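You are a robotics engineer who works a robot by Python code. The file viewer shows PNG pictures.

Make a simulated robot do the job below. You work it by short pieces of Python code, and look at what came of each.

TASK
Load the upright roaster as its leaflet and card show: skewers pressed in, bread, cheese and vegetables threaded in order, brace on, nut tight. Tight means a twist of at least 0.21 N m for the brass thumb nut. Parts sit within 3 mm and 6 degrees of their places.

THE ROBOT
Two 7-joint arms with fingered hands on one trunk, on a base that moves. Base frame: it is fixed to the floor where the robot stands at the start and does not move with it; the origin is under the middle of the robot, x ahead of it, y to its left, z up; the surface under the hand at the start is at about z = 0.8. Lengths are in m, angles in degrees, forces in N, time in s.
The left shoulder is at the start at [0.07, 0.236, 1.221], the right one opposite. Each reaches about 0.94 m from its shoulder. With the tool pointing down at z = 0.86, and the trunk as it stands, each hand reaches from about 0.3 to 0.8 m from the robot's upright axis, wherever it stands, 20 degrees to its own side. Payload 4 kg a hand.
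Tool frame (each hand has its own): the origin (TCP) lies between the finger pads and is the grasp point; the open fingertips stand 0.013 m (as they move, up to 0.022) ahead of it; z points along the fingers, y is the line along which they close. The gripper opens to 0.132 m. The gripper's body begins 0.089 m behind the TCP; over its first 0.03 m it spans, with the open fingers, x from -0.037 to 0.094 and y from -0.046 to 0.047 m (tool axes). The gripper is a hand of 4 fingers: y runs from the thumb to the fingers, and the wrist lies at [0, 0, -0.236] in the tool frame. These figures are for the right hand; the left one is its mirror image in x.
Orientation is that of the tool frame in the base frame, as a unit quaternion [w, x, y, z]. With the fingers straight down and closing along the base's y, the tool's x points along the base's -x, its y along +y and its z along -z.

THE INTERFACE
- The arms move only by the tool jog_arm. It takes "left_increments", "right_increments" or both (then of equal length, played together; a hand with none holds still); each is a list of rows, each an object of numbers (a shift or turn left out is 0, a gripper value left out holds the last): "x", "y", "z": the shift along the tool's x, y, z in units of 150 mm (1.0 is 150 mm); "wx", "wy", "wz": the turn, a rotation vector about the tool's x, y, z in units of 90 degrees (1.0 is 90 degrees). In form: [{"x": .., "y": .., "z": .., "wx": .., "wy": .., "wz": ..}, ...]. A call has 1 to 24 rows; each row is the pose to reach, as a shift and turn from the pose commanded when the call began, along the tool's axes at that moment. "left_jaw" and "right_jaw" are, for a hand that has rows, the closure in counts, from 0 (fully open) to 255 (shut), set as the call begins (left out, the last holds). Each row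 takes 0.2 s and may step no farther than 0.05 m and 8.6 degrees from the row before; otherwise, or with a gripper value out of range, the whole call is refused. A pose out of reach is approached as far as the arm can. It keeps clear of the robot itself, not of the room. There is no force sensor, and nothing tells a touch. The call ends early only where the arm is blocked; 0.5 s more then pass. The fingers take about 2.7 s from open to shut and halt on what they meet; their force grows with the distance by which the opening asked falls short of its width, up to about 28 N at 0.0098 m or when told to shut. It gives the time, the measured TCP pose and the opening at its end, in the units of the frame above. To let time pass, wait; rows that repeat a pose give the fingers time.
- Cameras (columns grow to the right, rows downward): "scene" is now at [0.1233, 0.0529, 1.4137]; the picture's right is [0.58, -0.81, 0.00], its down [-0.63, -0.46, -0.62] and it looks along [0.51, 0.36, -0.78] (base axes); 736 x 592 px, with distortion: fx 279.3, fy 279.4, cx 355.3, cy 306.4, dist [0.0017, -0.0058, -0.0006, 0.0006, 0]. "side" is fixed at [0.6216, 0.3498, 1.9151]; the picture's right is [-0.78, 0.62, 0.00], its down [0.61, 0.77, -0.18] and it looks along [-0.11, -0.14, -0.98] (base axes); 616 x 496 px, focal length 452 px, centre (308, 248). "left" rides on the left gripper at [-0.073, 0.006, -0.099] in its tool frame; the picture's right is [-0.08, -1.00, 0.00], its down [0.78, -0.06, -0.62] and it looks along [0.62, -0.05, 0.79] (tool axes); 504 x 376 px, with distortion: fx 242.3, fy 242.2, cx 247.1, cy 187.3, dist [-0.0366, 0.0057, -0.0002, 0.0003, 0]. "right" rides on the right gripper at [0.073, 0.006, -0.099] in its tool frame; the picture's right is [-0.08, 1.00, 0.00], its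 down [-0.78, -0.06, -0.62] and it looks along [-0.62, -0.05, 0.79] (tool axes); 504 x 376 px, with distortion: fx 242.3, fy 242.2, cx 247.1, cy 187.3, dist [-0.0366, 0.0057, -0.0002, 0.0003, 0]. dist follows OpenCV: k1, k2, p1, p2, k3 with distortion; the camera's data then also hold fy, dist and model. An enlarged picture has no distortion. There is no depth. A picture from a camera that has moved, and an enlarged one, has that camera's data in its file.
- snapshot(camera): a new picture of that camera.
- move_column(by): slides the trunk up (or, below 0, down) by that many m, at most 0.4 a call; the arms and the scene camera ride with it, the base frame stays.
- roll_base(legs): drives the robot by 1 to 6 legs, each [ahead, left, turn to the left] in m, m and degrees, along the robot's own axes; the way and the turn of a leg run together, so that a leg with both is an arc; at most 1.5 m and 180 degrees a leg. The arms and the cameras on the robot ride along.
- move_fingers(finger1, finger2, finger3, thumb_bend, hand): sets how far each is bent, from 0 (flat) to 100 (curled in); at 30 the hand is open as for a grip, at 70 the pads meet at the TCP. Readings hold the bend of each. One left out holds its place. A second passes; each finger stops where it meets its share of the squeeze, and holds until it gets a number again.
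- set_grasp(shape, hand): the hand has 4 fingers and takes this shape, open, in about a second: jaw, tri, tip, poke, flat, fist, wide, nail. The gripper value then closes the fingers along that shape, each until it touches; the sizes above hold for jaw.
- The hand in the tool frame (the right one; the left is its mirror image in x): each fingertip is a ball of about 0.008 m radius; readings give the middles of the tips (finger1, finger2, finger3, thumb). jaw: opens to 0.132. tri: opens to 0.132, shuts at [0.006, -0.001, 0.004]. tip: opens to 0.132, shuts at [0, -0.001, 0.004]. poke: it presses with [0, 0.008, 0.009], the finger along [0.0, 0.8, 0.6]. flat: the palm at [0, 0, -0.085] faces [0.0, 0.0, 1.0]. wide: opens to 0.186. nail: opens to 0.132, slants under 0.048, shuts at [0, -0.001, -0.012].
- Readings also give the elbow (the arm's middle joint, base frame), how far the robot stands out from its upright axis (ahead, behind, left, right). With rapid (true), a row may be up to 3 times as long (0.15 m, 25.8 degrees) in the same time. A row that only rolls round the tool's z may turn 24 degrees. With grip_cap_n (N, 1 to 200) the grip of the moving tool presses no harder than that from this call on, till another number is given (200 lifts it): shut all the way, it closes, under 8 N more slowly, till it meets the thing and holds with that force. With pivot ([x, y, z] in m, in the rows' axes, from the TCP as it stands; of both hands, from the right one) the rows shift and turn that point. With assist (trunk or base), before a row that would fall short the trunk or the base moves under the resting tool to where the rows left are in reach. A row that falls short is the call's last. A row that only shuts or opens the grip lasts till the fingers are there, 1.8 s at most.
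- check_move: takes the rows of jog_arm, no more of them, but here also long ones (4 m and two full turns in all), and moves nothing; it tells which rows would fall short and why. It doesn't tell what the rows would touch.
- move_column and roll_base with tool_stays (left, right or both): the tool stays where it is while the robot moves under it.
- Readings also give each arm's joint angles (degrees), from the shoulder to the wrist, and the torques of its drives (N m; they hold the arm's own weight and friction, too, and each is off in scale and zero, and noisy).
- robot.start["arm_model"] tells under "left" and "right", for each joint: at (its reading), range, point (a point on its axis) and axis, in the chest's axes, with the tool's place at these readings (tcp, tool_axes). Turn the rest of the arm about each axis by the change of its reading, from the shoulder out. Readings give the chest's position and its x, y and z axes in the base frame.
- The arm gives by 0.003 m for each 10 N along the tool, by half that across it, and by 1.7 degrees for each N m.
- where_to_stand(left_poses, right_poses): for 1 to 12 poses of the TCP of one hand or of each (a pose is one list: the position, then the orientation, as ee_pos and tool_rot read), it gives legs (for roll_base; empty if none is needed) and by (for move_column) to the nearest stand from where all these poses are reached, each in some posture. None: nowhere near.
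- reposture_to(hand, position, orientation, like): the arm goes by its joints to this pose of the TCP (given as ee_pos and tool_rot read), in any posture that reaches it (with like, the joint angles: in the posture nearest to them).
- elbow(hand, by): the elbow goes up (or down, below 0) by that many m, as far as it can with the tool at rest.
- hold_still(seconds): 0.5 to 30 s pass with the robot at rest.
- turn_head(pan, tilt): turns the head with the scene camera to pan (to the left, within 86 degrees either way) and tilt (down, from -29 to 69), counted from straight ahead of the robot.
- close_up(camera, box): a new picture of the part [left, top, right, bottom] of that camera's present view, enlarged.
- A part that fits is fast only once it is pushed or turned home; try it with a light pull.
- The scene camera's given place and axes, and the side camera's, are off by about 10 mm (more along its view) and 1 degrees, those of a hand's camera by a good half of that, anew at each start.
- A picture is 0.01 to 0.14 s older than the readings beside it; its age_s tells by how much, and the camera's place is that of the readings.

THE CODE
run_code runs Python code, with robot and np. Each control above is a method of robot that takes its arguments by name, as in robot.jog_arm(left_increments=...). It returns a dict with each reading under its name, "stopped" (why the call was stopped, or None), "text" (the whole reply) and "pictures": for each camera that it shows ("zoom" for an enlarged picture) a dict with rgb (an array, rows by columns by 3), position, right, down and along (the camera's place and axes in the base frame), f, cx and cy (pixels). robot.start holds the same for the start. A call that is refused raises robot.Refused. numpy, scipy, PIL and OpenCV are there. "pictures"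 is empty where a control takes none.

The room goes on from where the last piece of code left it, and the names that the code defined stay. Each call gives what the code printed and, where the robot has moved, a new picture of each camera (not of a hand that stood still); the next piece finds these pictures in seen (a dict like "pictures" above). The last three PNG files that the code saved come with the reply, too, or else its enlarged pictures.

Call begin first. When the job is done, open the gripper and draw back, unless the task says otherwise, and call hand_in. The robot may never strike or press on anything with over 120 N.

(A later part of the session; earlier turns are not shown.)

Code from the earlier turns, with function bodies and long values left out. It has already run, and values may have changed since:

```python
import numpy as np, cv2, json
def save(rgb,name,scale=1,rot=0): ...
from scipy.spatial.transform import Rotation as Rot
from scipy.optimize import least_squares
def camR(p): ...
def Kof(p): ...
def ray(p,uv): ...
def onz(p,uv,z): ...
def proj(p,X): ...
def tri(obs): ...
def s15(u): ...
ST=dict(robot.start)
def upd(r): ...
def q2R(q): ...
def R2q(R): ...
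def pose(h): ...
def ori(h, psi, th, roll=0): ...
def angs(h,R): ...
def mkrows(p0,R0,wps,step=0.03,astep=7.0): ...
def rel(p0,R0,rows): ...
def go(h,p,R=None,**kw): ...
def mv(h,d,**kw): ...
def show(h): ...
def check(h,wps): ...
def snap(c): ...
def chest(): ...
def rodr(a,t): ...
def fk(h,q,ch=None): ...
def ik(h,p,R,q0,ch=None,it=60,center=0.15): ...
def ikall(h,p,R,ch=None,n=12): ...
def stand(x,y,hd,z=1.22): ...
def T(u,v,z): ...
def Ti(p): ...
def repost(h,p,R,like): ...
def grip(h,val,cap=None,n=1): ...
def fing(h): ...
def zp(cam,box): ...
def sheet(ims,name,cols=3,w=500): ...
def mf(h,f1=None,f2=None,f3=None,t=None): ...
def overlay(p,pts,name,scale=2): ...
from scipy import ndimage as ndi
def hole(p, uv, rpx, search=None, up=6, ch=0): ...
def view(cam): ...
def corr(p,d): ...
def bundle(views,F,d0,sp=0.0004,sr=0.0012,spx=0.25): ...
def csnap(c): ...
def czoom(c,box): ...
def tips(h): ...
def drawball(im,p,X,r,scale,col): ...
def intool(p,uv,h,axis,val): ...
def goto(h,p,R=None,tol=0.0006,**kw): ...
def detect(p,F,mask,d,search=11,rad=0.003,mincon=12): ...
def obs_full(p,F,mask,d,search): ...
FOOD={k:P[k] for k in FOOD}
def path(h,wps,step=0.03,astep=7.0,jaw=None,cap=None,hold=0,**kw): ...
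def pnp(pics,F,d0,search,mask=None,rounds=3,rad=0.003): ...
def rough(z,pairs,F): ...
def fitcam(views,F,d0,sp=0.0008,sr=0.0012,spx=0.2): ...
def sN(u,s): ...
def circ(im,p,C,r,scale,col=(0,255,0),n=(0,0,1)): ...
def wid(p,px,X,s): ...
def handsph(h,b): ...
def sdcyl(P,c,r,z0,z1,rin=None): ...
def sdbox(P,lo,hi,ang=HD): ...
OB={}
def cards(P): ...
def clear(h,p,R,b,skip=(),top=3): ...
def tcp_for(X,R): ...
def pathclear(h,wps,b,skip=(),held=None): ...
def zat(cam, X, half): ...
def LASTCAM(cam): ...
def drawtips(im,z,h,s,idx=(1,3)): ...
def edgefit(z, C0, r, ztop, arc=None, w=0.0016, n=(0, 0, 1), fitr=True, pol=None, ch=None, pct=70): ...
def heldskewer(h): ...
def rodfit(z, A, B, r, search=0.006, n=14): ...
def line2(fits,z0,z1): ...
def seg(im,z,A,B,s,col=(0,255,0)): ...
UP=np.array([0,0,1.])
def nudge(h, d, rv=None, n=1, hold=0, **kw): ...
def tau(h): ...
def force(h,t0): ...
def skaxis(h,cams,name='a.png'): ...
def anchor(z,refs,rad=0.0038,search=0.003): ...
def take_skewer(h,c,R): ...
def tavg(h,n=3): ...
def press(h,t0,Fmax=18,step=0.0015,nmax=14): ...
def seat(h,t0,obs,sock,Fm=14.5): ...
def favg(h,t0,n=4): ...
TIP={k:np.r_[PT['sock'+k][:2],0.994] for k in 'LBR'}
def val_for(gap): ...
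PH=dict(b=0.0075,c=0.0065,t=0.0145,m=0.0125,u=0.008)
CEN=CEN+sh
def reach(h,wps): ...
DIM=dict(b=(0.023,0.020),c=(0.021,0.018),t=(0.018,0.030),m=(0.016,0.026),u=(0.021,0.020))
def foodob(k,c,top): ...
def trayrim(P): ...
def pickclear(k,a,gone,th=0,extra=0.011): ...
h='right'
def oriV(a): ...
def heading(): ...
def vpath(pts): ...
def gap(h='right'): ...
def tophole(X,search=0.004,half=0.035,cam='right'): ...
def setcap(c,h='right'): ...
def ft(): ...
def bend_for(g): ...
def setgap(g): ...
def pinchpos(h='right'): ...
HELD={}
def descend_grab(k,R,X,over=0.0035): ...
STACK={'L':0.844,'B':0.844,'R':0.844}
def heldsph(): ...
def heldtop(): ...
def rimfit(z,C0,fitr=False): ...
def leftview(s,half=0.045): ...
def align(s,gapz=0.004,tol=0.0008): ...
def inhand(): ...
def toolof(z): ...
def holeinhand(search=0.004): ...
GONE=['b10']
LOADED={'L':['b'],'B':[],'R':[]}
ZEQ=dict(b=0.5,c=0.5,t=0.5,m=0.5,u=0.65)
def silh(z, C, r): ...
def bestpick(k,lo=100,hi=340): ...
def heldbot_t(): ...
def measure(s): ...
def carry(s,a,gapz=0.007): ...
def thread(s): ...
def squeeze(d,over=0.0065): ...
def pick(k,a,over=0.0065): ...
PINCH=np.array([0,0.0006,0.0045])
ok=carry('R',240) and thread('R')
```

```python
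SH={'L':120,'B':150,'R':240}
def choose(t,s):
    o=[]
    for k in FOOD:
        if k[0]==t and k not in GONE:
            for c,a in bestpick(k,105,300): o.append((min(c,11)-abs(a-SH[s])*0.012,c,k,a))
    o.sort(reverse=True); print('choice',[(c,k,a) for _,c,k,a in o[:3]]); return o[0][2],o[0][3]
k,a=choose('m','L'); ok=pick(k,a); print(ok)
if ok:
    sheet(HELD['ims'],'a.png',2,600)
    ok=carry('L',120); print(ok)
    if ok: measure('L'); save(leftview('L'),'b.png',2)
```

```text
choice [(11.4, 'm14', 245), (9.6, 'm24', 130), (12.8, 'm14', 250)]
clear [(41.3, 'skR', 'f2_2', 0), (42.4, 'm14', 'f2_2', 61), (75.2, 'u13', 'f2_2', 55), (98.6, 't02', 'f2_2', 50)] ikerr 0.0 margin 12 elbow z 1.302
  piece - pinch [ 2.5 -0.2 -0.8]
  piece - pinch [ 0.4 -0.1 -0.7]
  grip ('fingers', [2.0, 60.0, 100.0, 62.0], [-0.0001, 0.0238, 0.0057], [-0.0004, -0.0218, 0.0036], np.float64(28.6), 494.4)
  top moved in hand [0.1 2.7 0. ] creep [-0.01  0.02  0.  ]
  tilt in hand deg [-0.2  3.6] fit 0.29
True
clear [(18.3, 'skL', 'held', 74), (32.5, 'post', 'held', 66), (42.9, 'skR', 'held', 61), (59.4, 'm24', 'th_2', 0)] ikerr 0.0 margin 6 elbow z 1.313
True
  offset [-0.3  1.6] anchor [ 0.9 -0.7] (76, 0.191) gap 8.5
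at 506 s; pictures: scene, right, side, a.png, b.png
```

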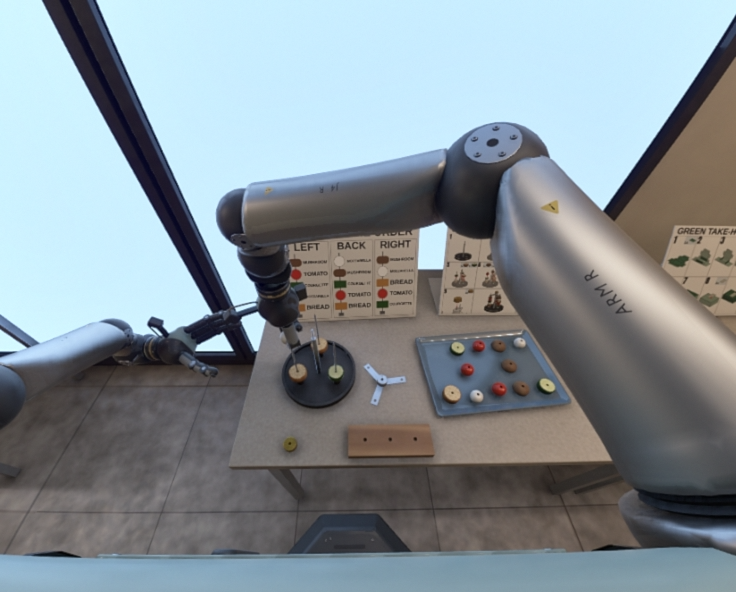

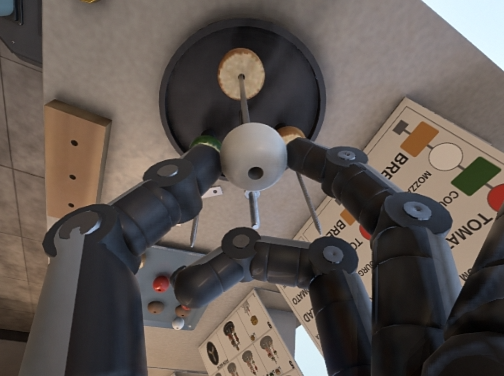

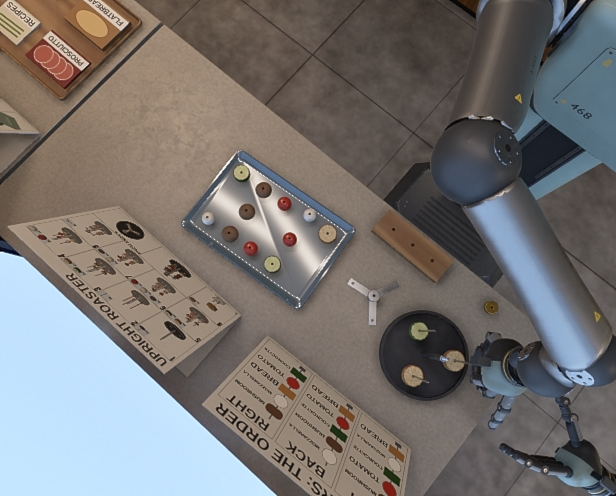

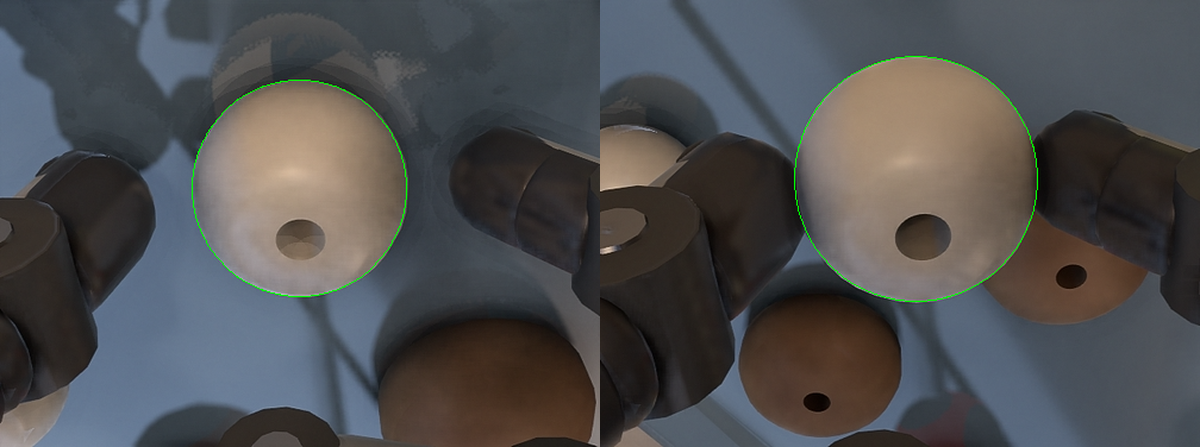

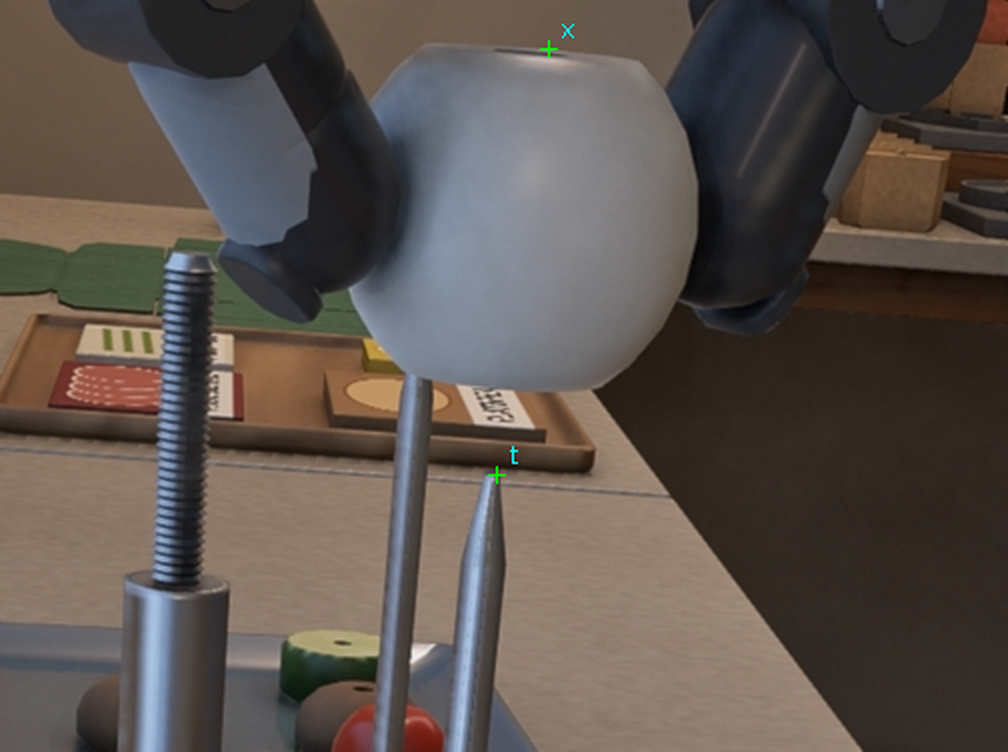

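```python
import inspect
ok=thread('L'); print(ok, LOADED, STACK)
```

```text
offset [-0.3  1.6] anchor [ 1.  -0.7] (75, 0.18) gap 8.5
  offset [ 0.3 -0.8] anchor [-0.8  0.7] (78, 0.344) gap 3.3
  offset [0.1 0.6] anchor [-1.  -1.2] (78, 0.279) gap 6.5
  offset [-0.3 -0.6] anchor [ 0.8 -1.1] (78, 0.105) gap 3.7
  in [-0.  0.] [-0.7 -0.3 -0.3]
  in [-0.  0.] [-0.4 -0.1  0.4]
  in [ 0.  -0.1] [-1.9 -0.7  0.6]
  lowered to 0.9189 slide mm 36 [-0.8 -1.5  0.6]
True {'L': ['b', 'm'], 'B': ['b'], 'R': ['c']} {'L': 0.89, 'B': 0.864, 'R': 0.862}
at 518 s; pictures: scene, right, side, a.png
```

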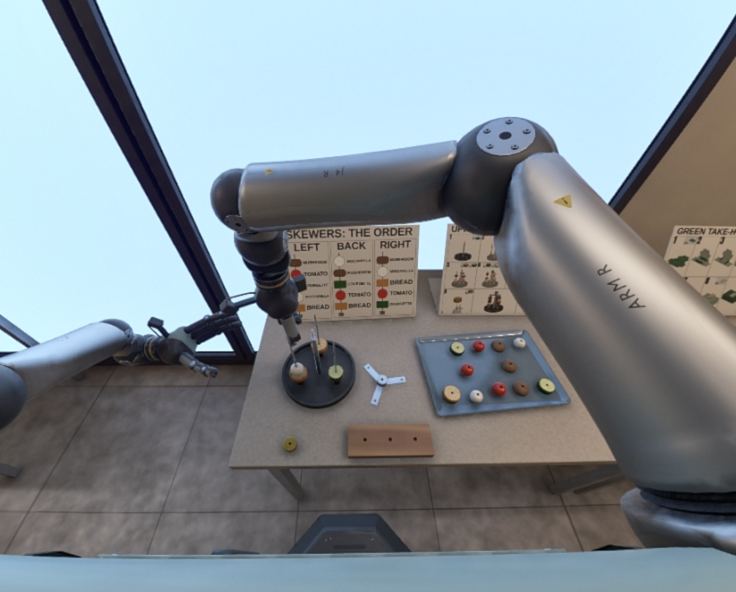

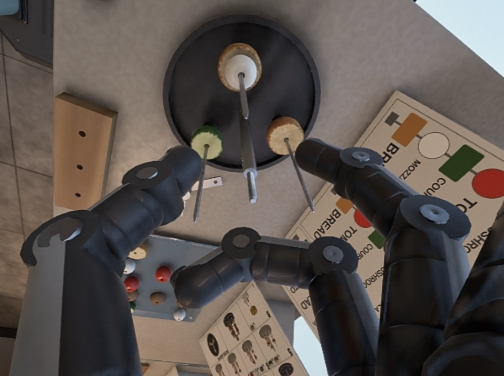

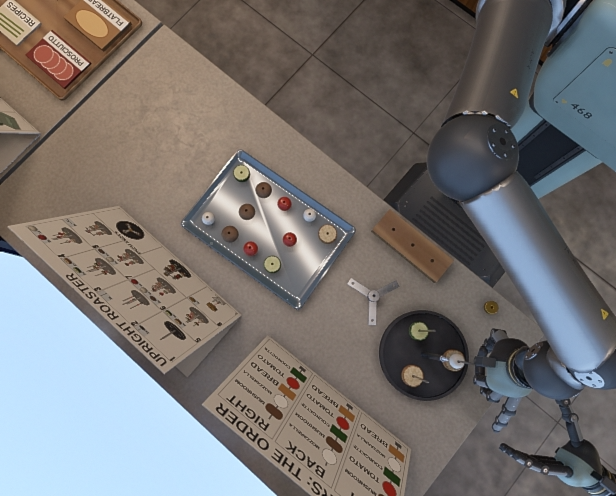

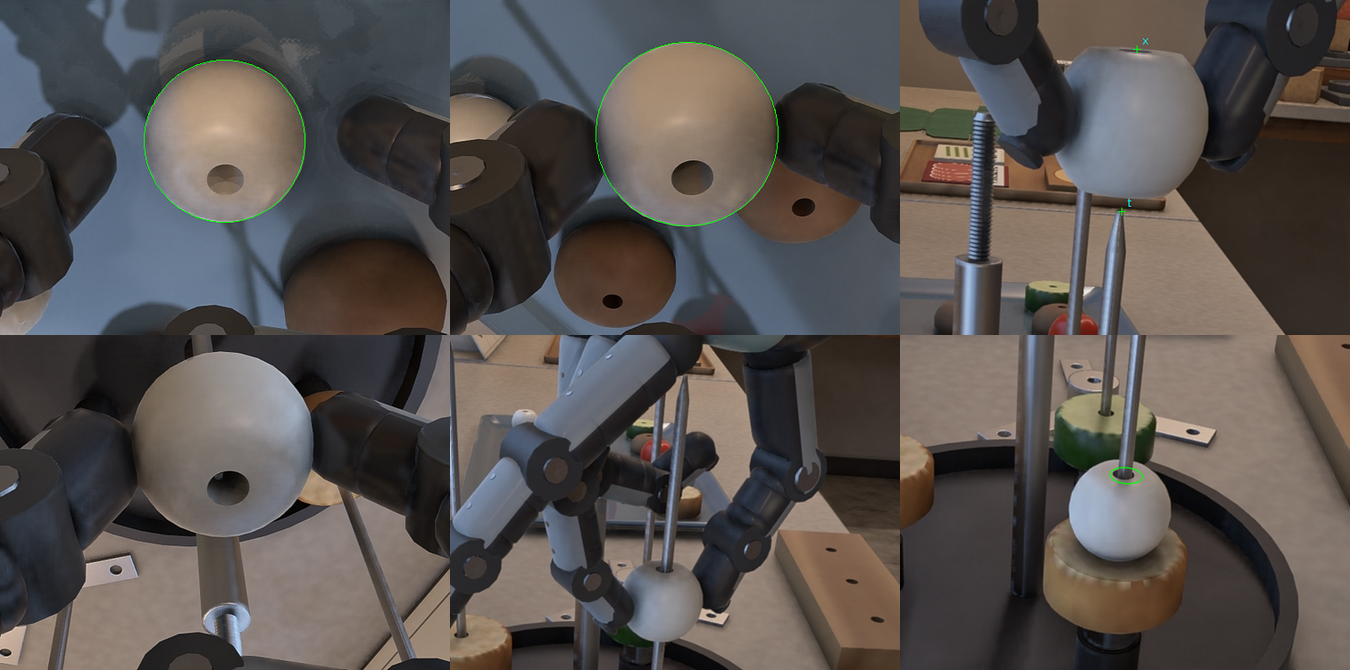

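```python
import inspect
k,a=choose('t','B'); print(k,a)
ok=pick(k,a) and carry('B',SH['B']); print(ok)
```

```text
choice [(20.8, 't11', 150), (12.8, 't22', 150), (12.8, 't02', 150)]
t11 150
clear [(28.7, 'post', 'f2_2', 5), (41.2, 't11', 'f2_2', 53), (45.5, 'skL', 'f2_2', 0), (53.6, 'skR', 'f2_2', 12)] ikerr 0.0 margin 11 elbow z 1.322
  piece - pinch [-0.5  0.5 -0.3]
  grip ('fingers', [2.0, 59.0, 100.0, 63.0], [0.0005, 0.0267, 0.0059], [0.0002, -0.0241, 0.0053], np.float64(33.8), 528.1)
  top moved in hand [1.6 1.4 0. ] creep [0.01 0.04 0.  ]
  tilt in hand deg [2.  0.6] fit 0.54
clear [(18.1, 'skB', 'held', 52), (38.2, 'post', 'held', 52), (63.6, 'skR', 'held', 41), (68.0, 'c21', 'held', 0)] ikerr 0.0 margin 9 elbow z 1.334
True
at 538 s; pictures: scene, right, side, 1008_zoom.png, 1011_zoom.png, 1014_zoom.png
```

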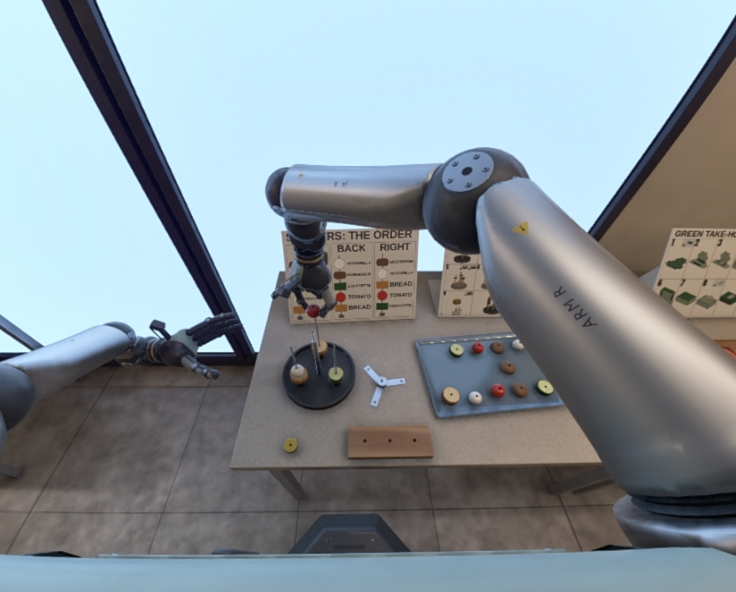

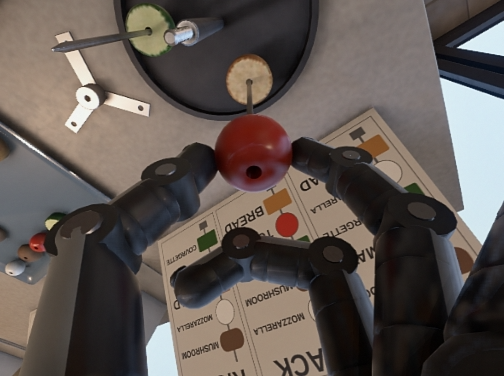

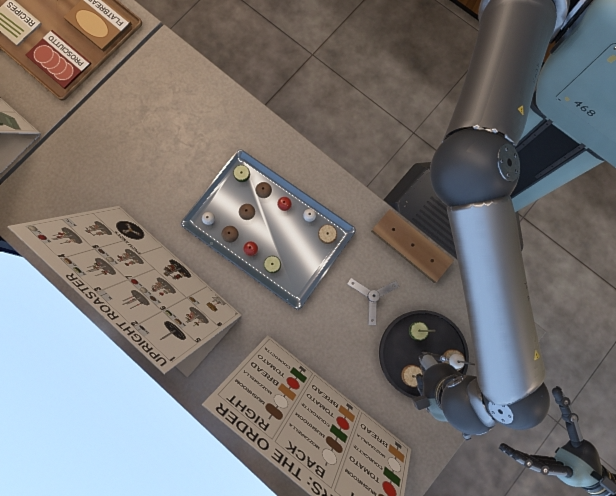

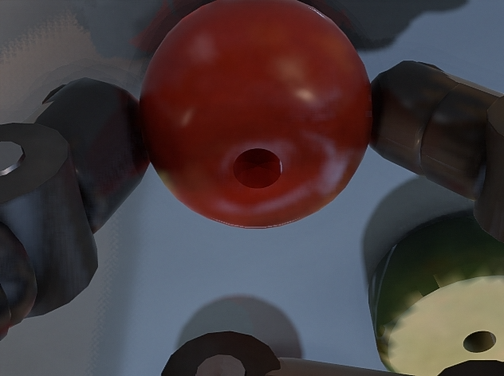

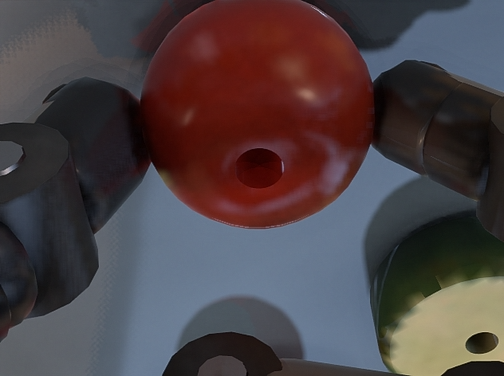

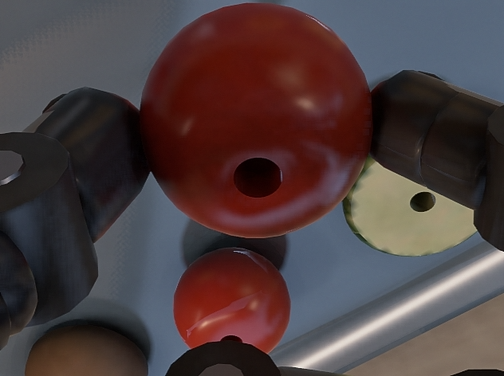

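```python
ok=thread('B'); print(ok, LOADED, STACK)
```

```text
offset [-1.3  1.4] anchor [-0.2  0.4] (88, 0.104) gap 8.4
  offset [ 0.5 -0.9] anchor [-0.9 -0.4] (88, 0.117) gap 4.6
  offset [ 0.5 -0.5] anchor [-1.1 -0.4] (88, 0.102) gap 4.8
  in [0. 0.] [-0.4 -0.2  0.7]
  in [0. 0.] [-0.4 -0.3  1.5]
  in [ 0.5 -0. ] [-0.  -0.1  0.8]
  lowered to 0.9209 slide mm 35 [-0.4 -0.4  1.5]
True {'L': ['b', 'm'], 'B': ['b', 't'], 'R': ['c']} {'L': 0.89, 'B': 0.894, 'R': 0.862}
at 550 s; pictures: scene, right, side, a.png
```

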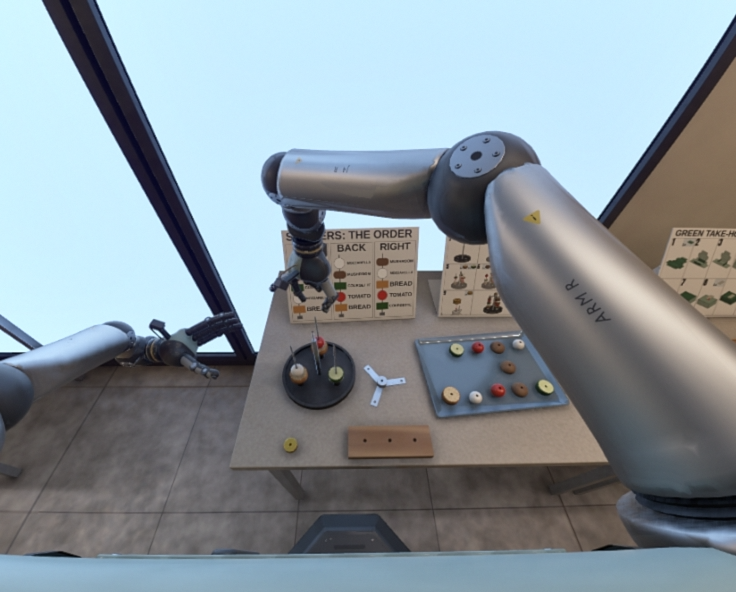

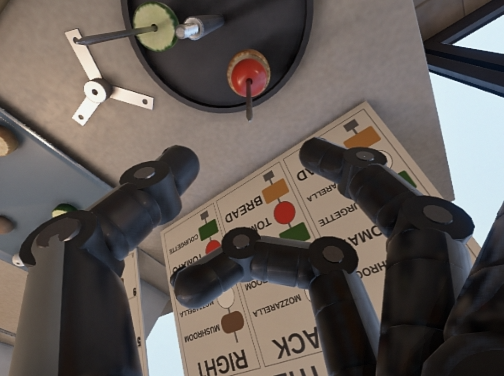

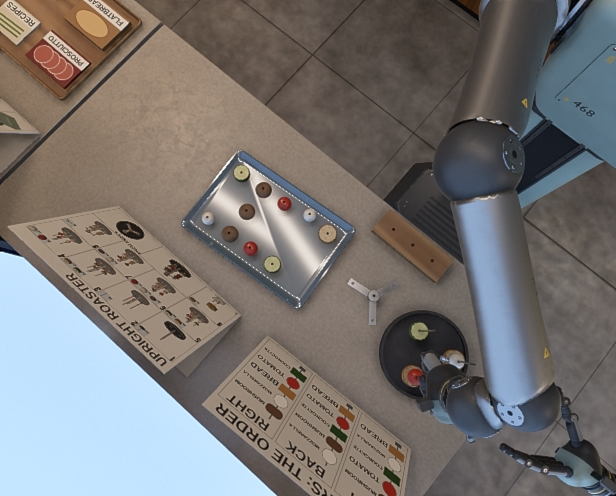

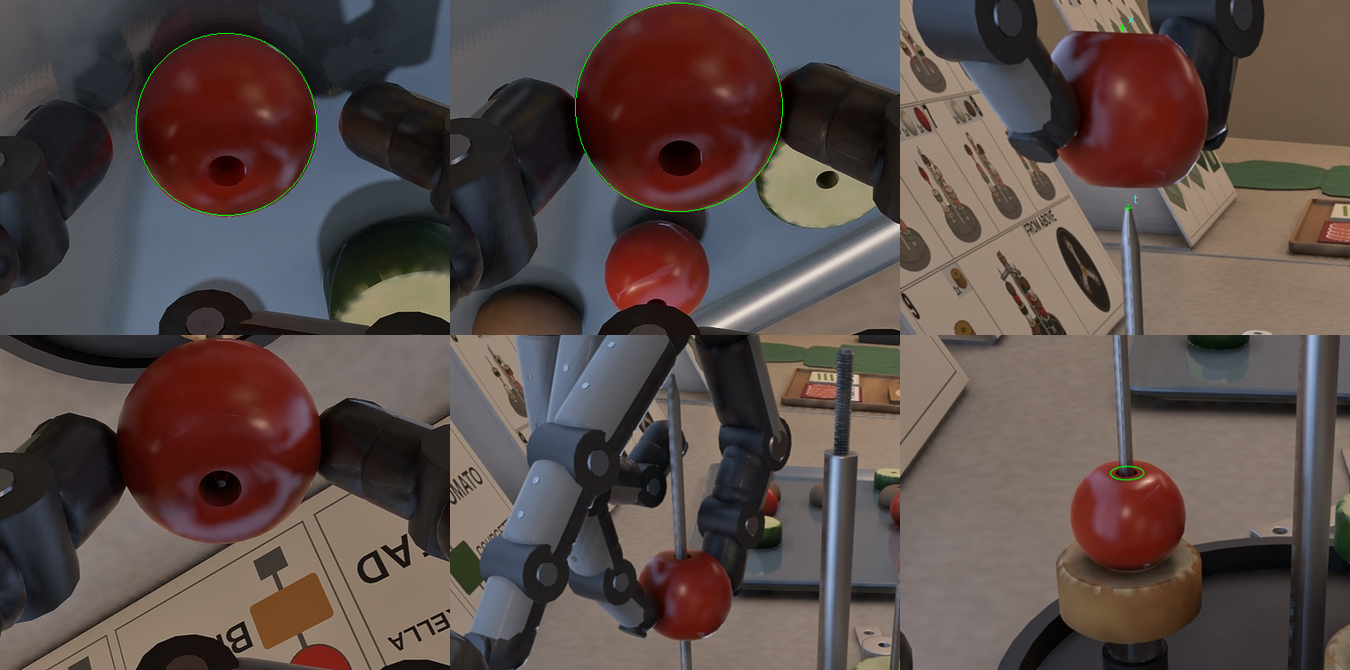

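```python
k,a=choose('t','R'); print(k,a)
ok=pick(k,a) and carry('R',SH['R']) and thread('R'); print(ok, LOADED, STACK)
```

```text
choice [(11.4, 't02', 230), (12.6, 't02', 225), (12.1, 't22', 225)]
t02 230
clear [(38.3, 'skB', 'f2_2', 2), (41.2, 't02', 'f2_2', 56), (47.2, 'post', 'f1_2', 11), (60.0, 'skR', 'f1_2', 16)] ikerr 0.0 margin 11 elbow z 1.32
  piece - pinch [ 3.4 -0.7 -0.7]
  piece - pinch [ 0.1 -1.1  0.4]
  piece - pinch [-0.4 -0.7  0.4]
  piece - pinch [0.6 2.5 0.2]
  piece - pinch [-0.2 -1.5 -0. ]
  grip ('fingers', [2.0, 60.0, 100.0, 62.0], [0.0, 0.0245, 0.006], [0.0001, -0.0243, 0.0039], np.float64(31.8), 561.8)
  top moved in hand [0.3 0.2 0. ] creep [ 0.56 -0.61  0.  ]
  tilt in hand deg [ 1.7 -3.2] fit 0.35
clear [(17.5, 'skR', 'held', 53), (38.4, 'post', 'held', 53), (57.9, 'm01', 'f2_2', 0), (68.8, 'u03', 'held', 0)] ikerr 0.0 margin 8 elbow z 1.326
  offset [2.  3.3] anchor [-0.6 -0.1] (93, 0.097) gap 5.0
  offset [-0.3 -0.4] anchor [-0.2 -0.9] (76, 0.112) gap 4.8
  in [0. 0.] [ 0.  -0.2  0.3]
  in [ 0. -0.] [-0.4 -0.5 -0.2]
  in [0.2 0. ] [ 0.1 -0.3 -1.6]
  lowered to 0.9212 slide mm 37 [ 0.6  0.1 -0.8]
True {'L': ['b', 'm'], 'B': ['b', 't'], 'R': ['c', 't']} {'L': 0.89, 'B': 0.894, 'R': 0.892}
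at 582 s; pictures: scene, right, side, a.png
```

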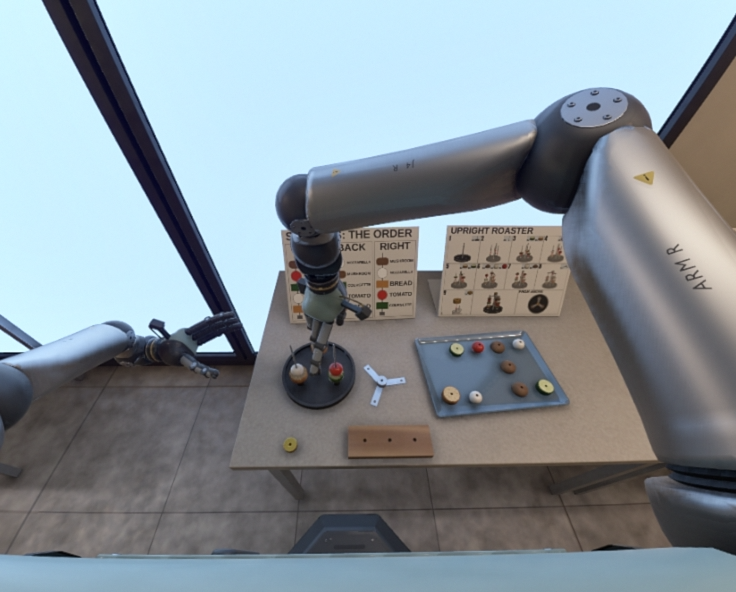

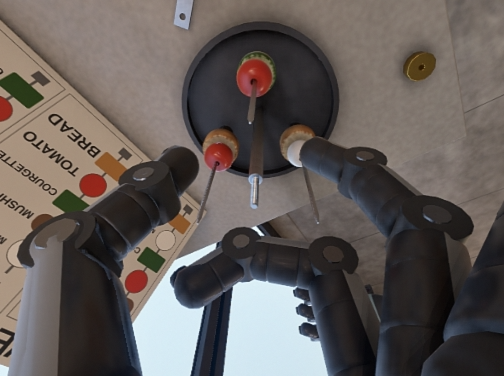

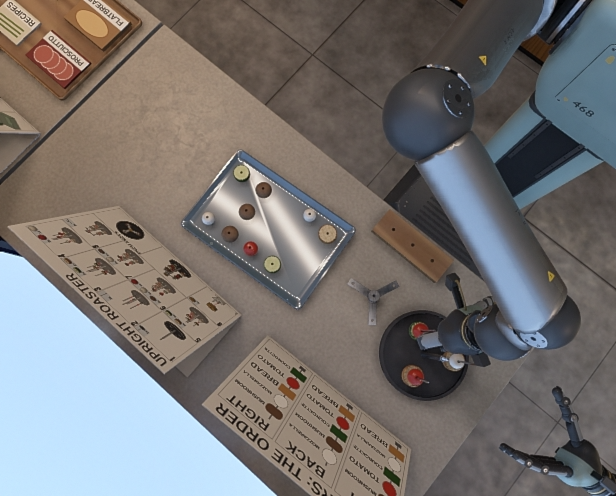

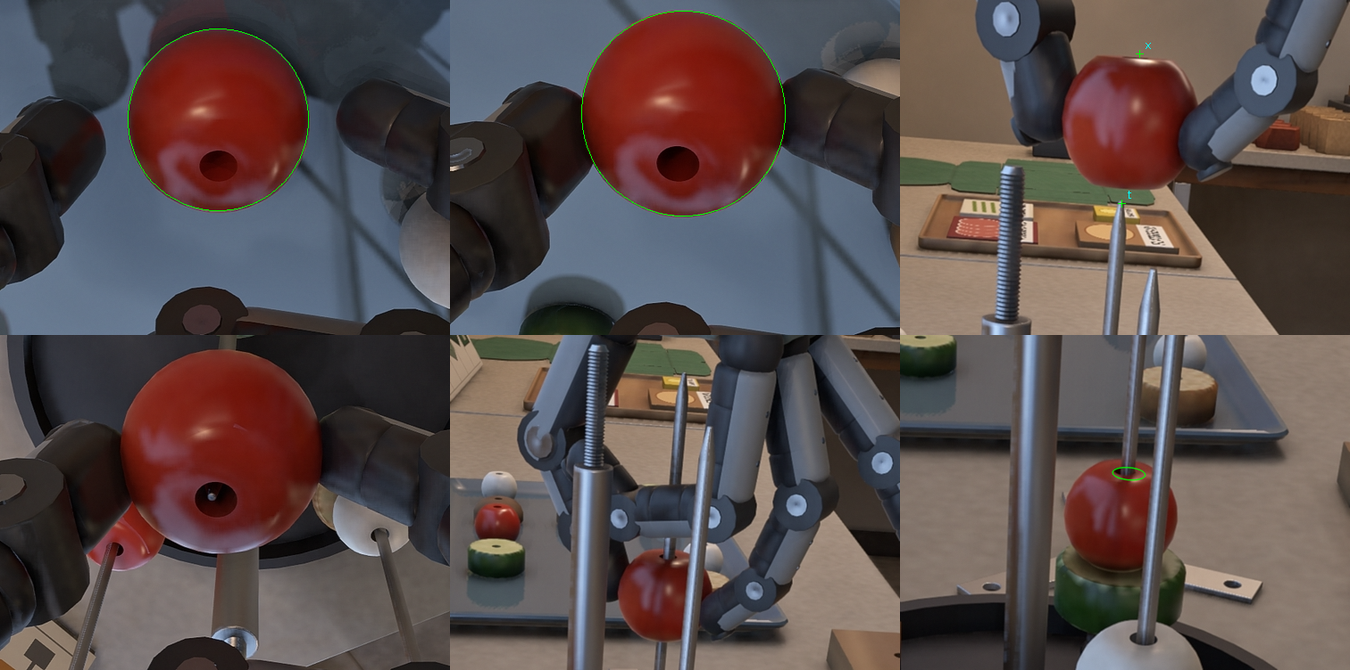

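```python
for kk in ('c21','c04','b00'): print(kk,bestpick(kk,100,340)[:6])
ok=pick('c21',choose('c','L')[1]) if choose('c','L')[0]=='c21' else None
ok=ok and carry('L',SH['L']) and thread('L'); print(ok, LOADED, STACK)
```

```text
c21 [(11.6, 150), (10.5, 145), (10.3, 330), (9.7, 220), (9.3, 335), (8.9, 215)]
c04 [(4.2, 310), (3.2, 305), (3.2, 240), (2.9, 245), (2.8, 315), (2.4, 300)]
b00 [(7.6, 225), (6.6, 320), (6.4, 220), (6.4, 145), (6.1, 230), (5.9, 150)]
choice [(11.6, 'c21', 150), (10.5, 'c21', 145), (8.9, 'c21', 140)]
choice [(11.6, 'c21', 150), (10.5, 'c21', 145), (8.9, 'c21', 140)]
clear [(40.3, 'skR', 'f2_2', 1), (43.3, 't22', 'th_2', 43), (60.3, 'c21', 'th_2', 41), (146.5, 'trayrim', 'f2_2', 29)] ikerr 0.0 margin 14 elbow z 1.309
  piece - pinch [-0.8  0.3 -0.9]
  piece - pinch [-0.3 -0.2 -0.1]
  grip ('fingers', [2.0, 57.0, 100.0, 61.0], [0.0001, 0.0292, 0.0051], [-0.0005, -0.0274, 0.0041], np.float64(39.6), 592.2)
  top moved in hand [0.6 2.6 0. ] creep [-0.01  0.01  0.  ]
clear [(20.0, 'skL', 'held', 58), (33.2, 'post', 'held', 50), (44.9, 'skR', 'held', 44), (55.6, 't22', 'th_2', 0)] ikerr 0.0 margin 9 elbow z 1.316
  offset [0.2 4.1] anchor [-0.1 -0.6] (63, 0.085) gap 8.4
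  offset [0.1 0.2] anchor [-0.2 -0.1] (63, 0.123) gap 3.6
  in [-0. -0.] [-0.   0.5 -0.4]
  in [-0. -0.] [-0.4  0.2  1.7]
  in [-0.  0.] [-0.1 -0.   0.3]
  lowered to 0.918 slide mm 13 [0.5 0.2 1.4]
True {'L': ['b', 'm', 'c'], 'B': ['b', 't'], 'R': ['c', 't']} {'L': 0.908, 'B': 0.894, 'R': 0.892}
at 612 s; pictures: scene, right, side, a.png
```

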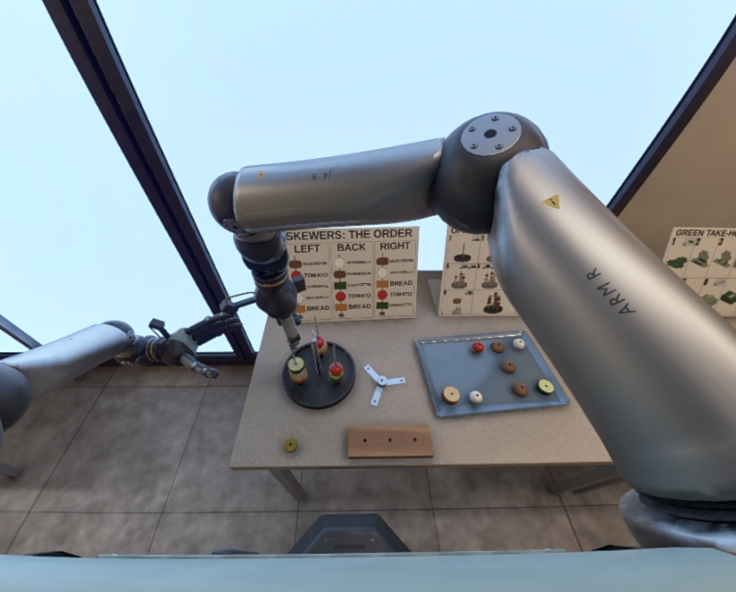

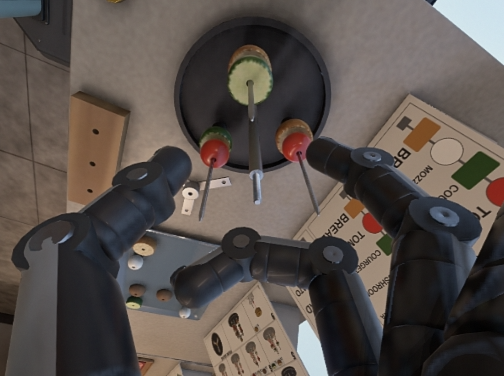

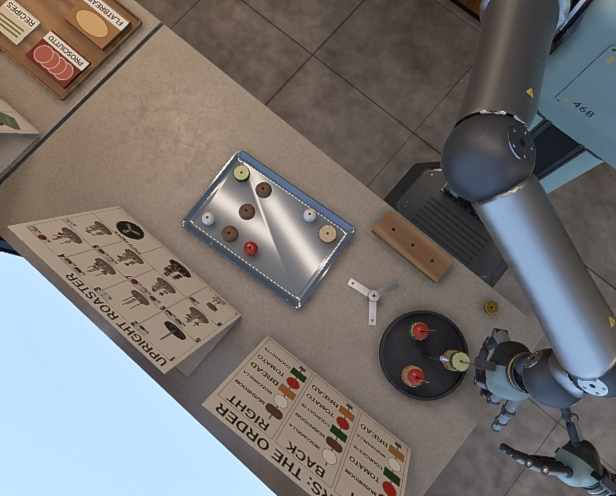

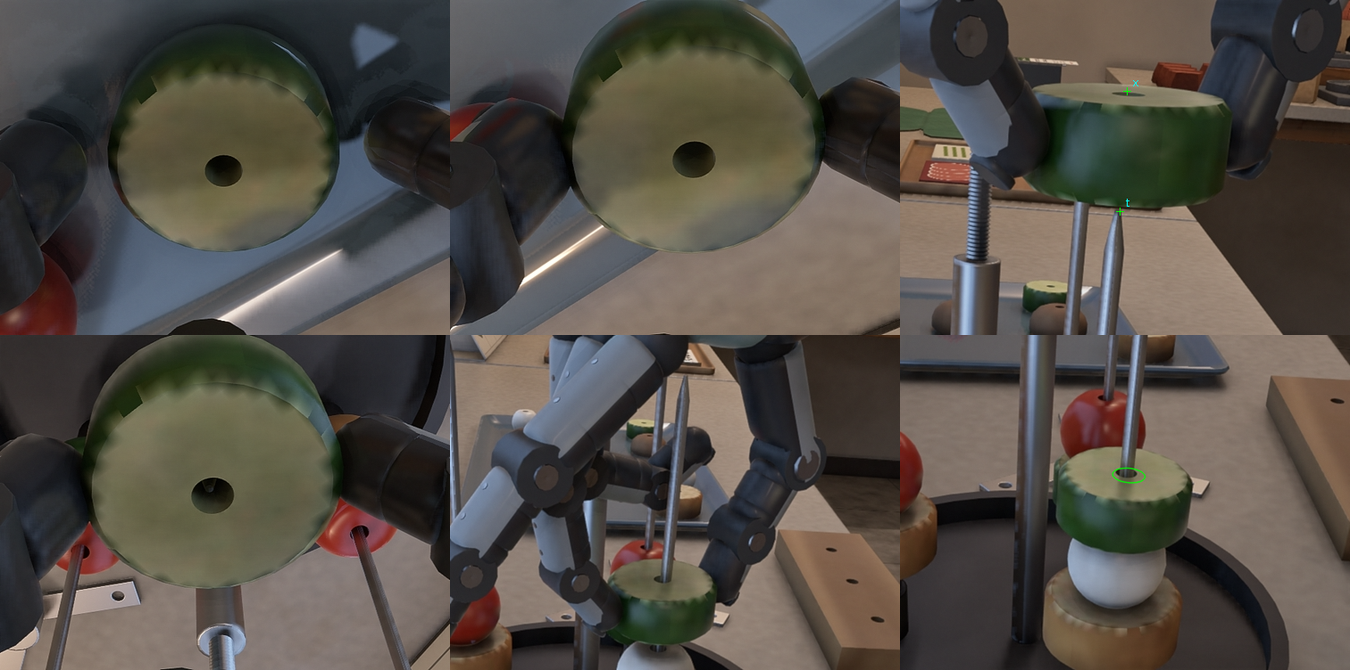

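```python
k,a=choose('b','R'); print(k,a)
ok=pick(k,a) and carry('R',SH['R']) and thread('R'); print(ok, LOADED, STACK)
```

```text
choice [(7.6, 'b00', 225), (6.4, 'b00', 220), (6.1, 'b00', 230)]
b00 225
clear [(29.0, 'post', 'f2_2', 6), (45.8, 'b00', 'f2_2', 50), (47.4, 'skL', 'f2_2', 0), (59.1, 'skR', 'f1_2', 25)] ikerr 0.0 margin 11 elbow z 1.328
  piece - pinch [ 0.6 -0.8 -0.3]
  piece - pinch [ 0.7 -0.8 -0.3]
  piece - pinch [-0.3  1.2  0.2]
  piece - pinch [-0.   0.2  0.5]
  grip ('fingers', [2.0, 56.0, 100.0, 58.0], [0.0008, 0.0303, 0.0065], [0.0001, -0.0291, 0.0043], np.float64(42.4), 624.1)
  top moved in hand [0.4 1.9 0. ] creep [-0.02 -0.    0.  ]
clear [(19.5, 'skR', 'held', 43), (31.8, 'post', 'held', 43), (63.1, 'm01', 'held', 0), (66.5, 'trayrim', 'held', 0)] ikerr 0.0 margin 11 elbow z 1.323
  offset [0.5 1.2] anchor [ 0.8 -1.7] (77, 0.292) gap 7.0
  offset [ 0.4 -0.1] anchor [ 0.2 -0.8] (83, 0.1) gap 5.5
  in [ 0. -0.] [-0.2  0.1  0.1]
  in [ 0. -0.] [ 0.  -0.2  0.5]
  in [ 0. -0.] [-0.2 -0.3  0.4]
  lowered to 0.9195 slide mm 10 [0.1 0.  0. ]
True {'L': ['b', 'm', 'c'], 'B': ['b', 't'], 'R': ['c', 't', 'b']} {'L': 0.908, 'B': 0.894, 'R': 0.912}
at 643 s; pictures: scene, right, side, a.png
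```

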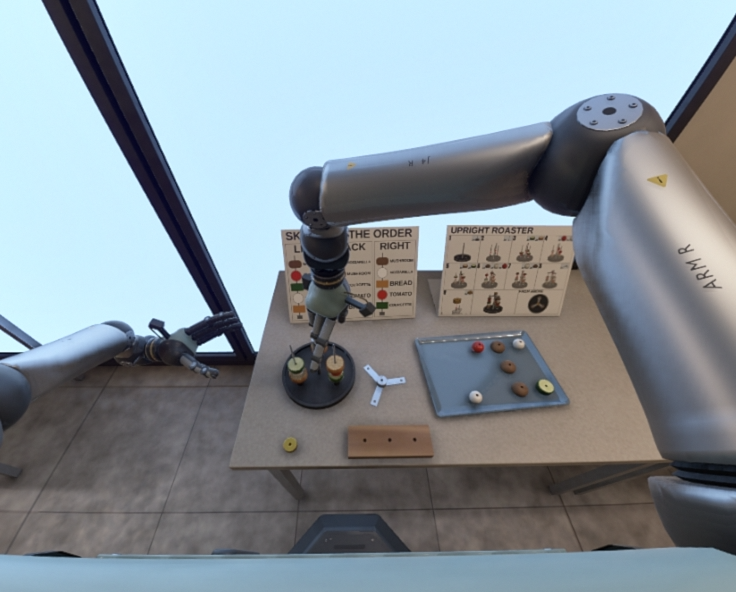

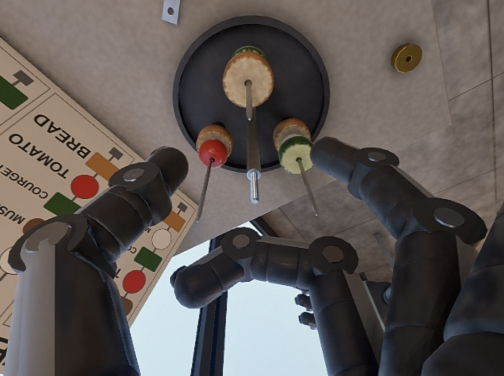

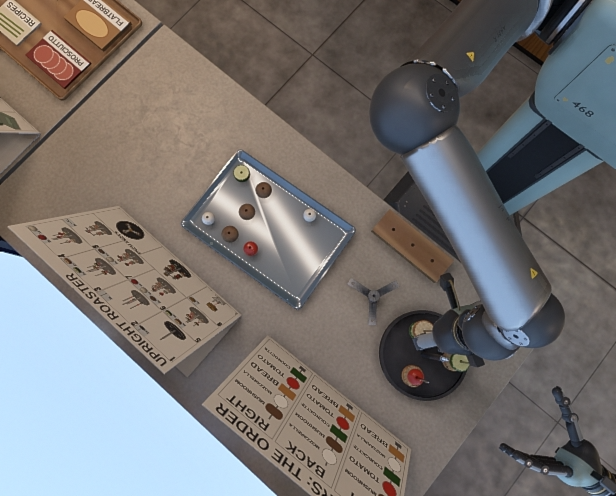

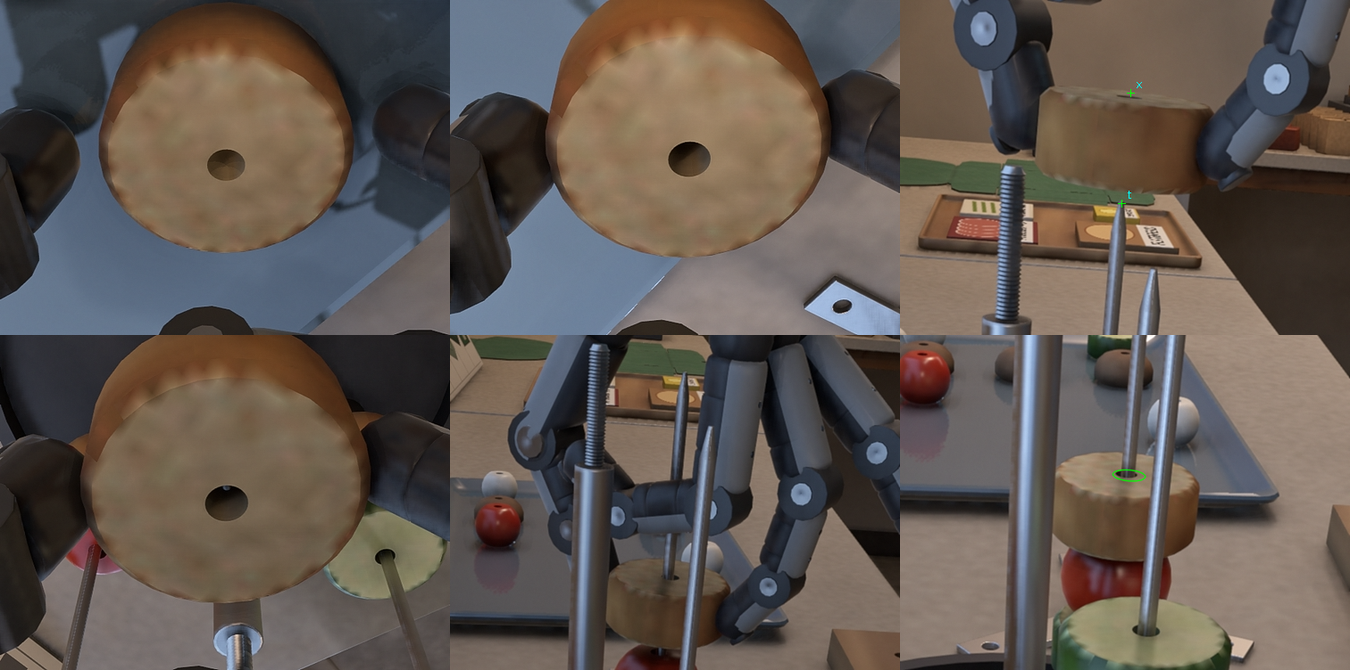

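```python
for a in (225,230,235,240,245,250,300,305,310,315,320): print(a,pickclear('c04',a,GONE))
print(Ti(FOOD['c04']),Ti(FOOD['u03']),Ti(FOOD['u13']), OB['trayrim'] if len(str(OB['trayrim']))<600 else len(OB['trayrim']))
z=zat('scene',FOOD['c04'],0.09); save(z['rgb'],'a.png',1)
z=zat('side',FOOD['c04'],0.09); save(z['rgb'],'b.png',1)
```

```text
225 (-1.5, 'trayrim', 'th_2')
230 (-0.1, 'trayrim', 'th_2')
235 (1.5, 'trayrim', 'th_2')
240 (3.2, 'trayrim', 'th_2')
245 (2.9, 'trayrim', 'f2_2')
250 (2.1, 'trayrim', 'f2_2')
300 (2.4, 'trayrim', 'f2_2')
305 (3.2, 'trayrim', 'f2_2')
310 (4.2, 'trayrim', 'f2_2')
315 (2.8, 'trayrim', 'f2_2')
320 (1.4, 'trayrim', 'f2_2')
[ 0.4882 -0.1727  0.8222] [ 0.4848 -0.1026  0.8237] [ 0.5548 -0.097   0.8241] <function trayrim at 0x7fb82ebeb4c0>
at 643 s; pictures: a.png, b.png
```

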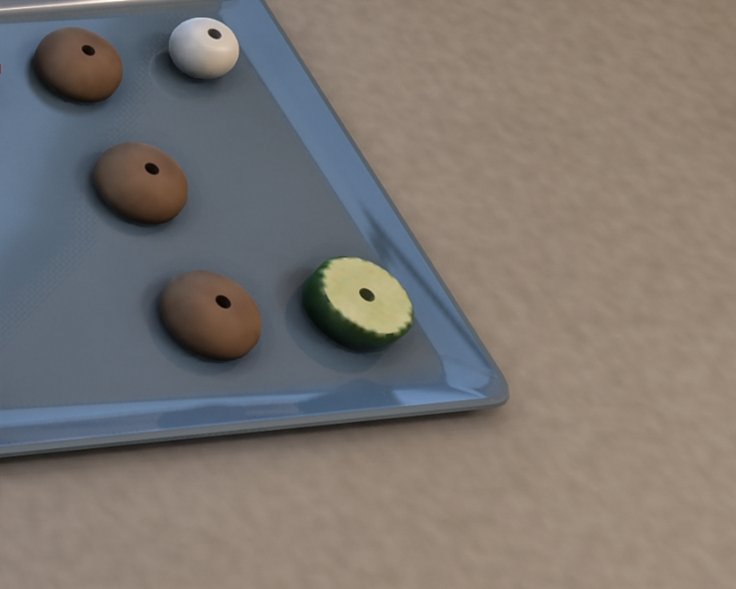

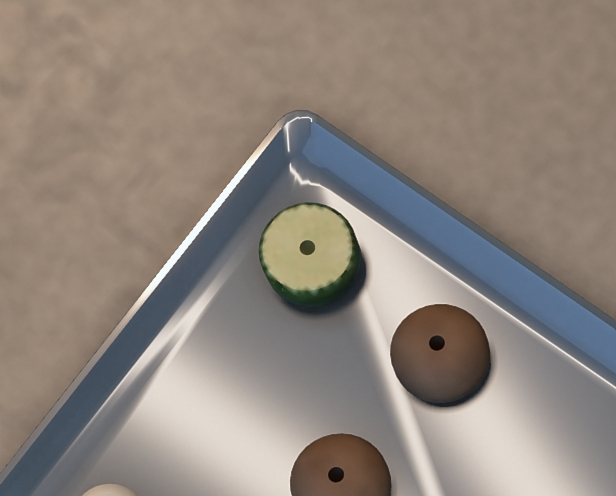

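```python
ok=pick('c04',309); print(ok)
if ok: sheet(HELD['ims'],'a.png',2,600)
```

```text
clear [(45.6, 'skR', 'f2_2', 1), (46.9, 'c04', 'f2_2', 62), (75.2, 'u13', 'th_2', 56), (84.6, 'u03', 'f2_2', 54)] ikerr 0.0 margin 11 elbow z 1.312
  piece - pinch [0.3 0.2 0.7]
  grip ('fingers', [2.0, 58.0, 100.0, 60.0], [0.0003, 0.027, 0.006], [-0.0005, -0.028, 0.0042], np.float64(38.0), 653.9)
  top moved in hand [-0.   0.6  0. ] creep [0.01 0.02 0.  ]
True
at 658 s; pictures: scene, right, side, a.png
```

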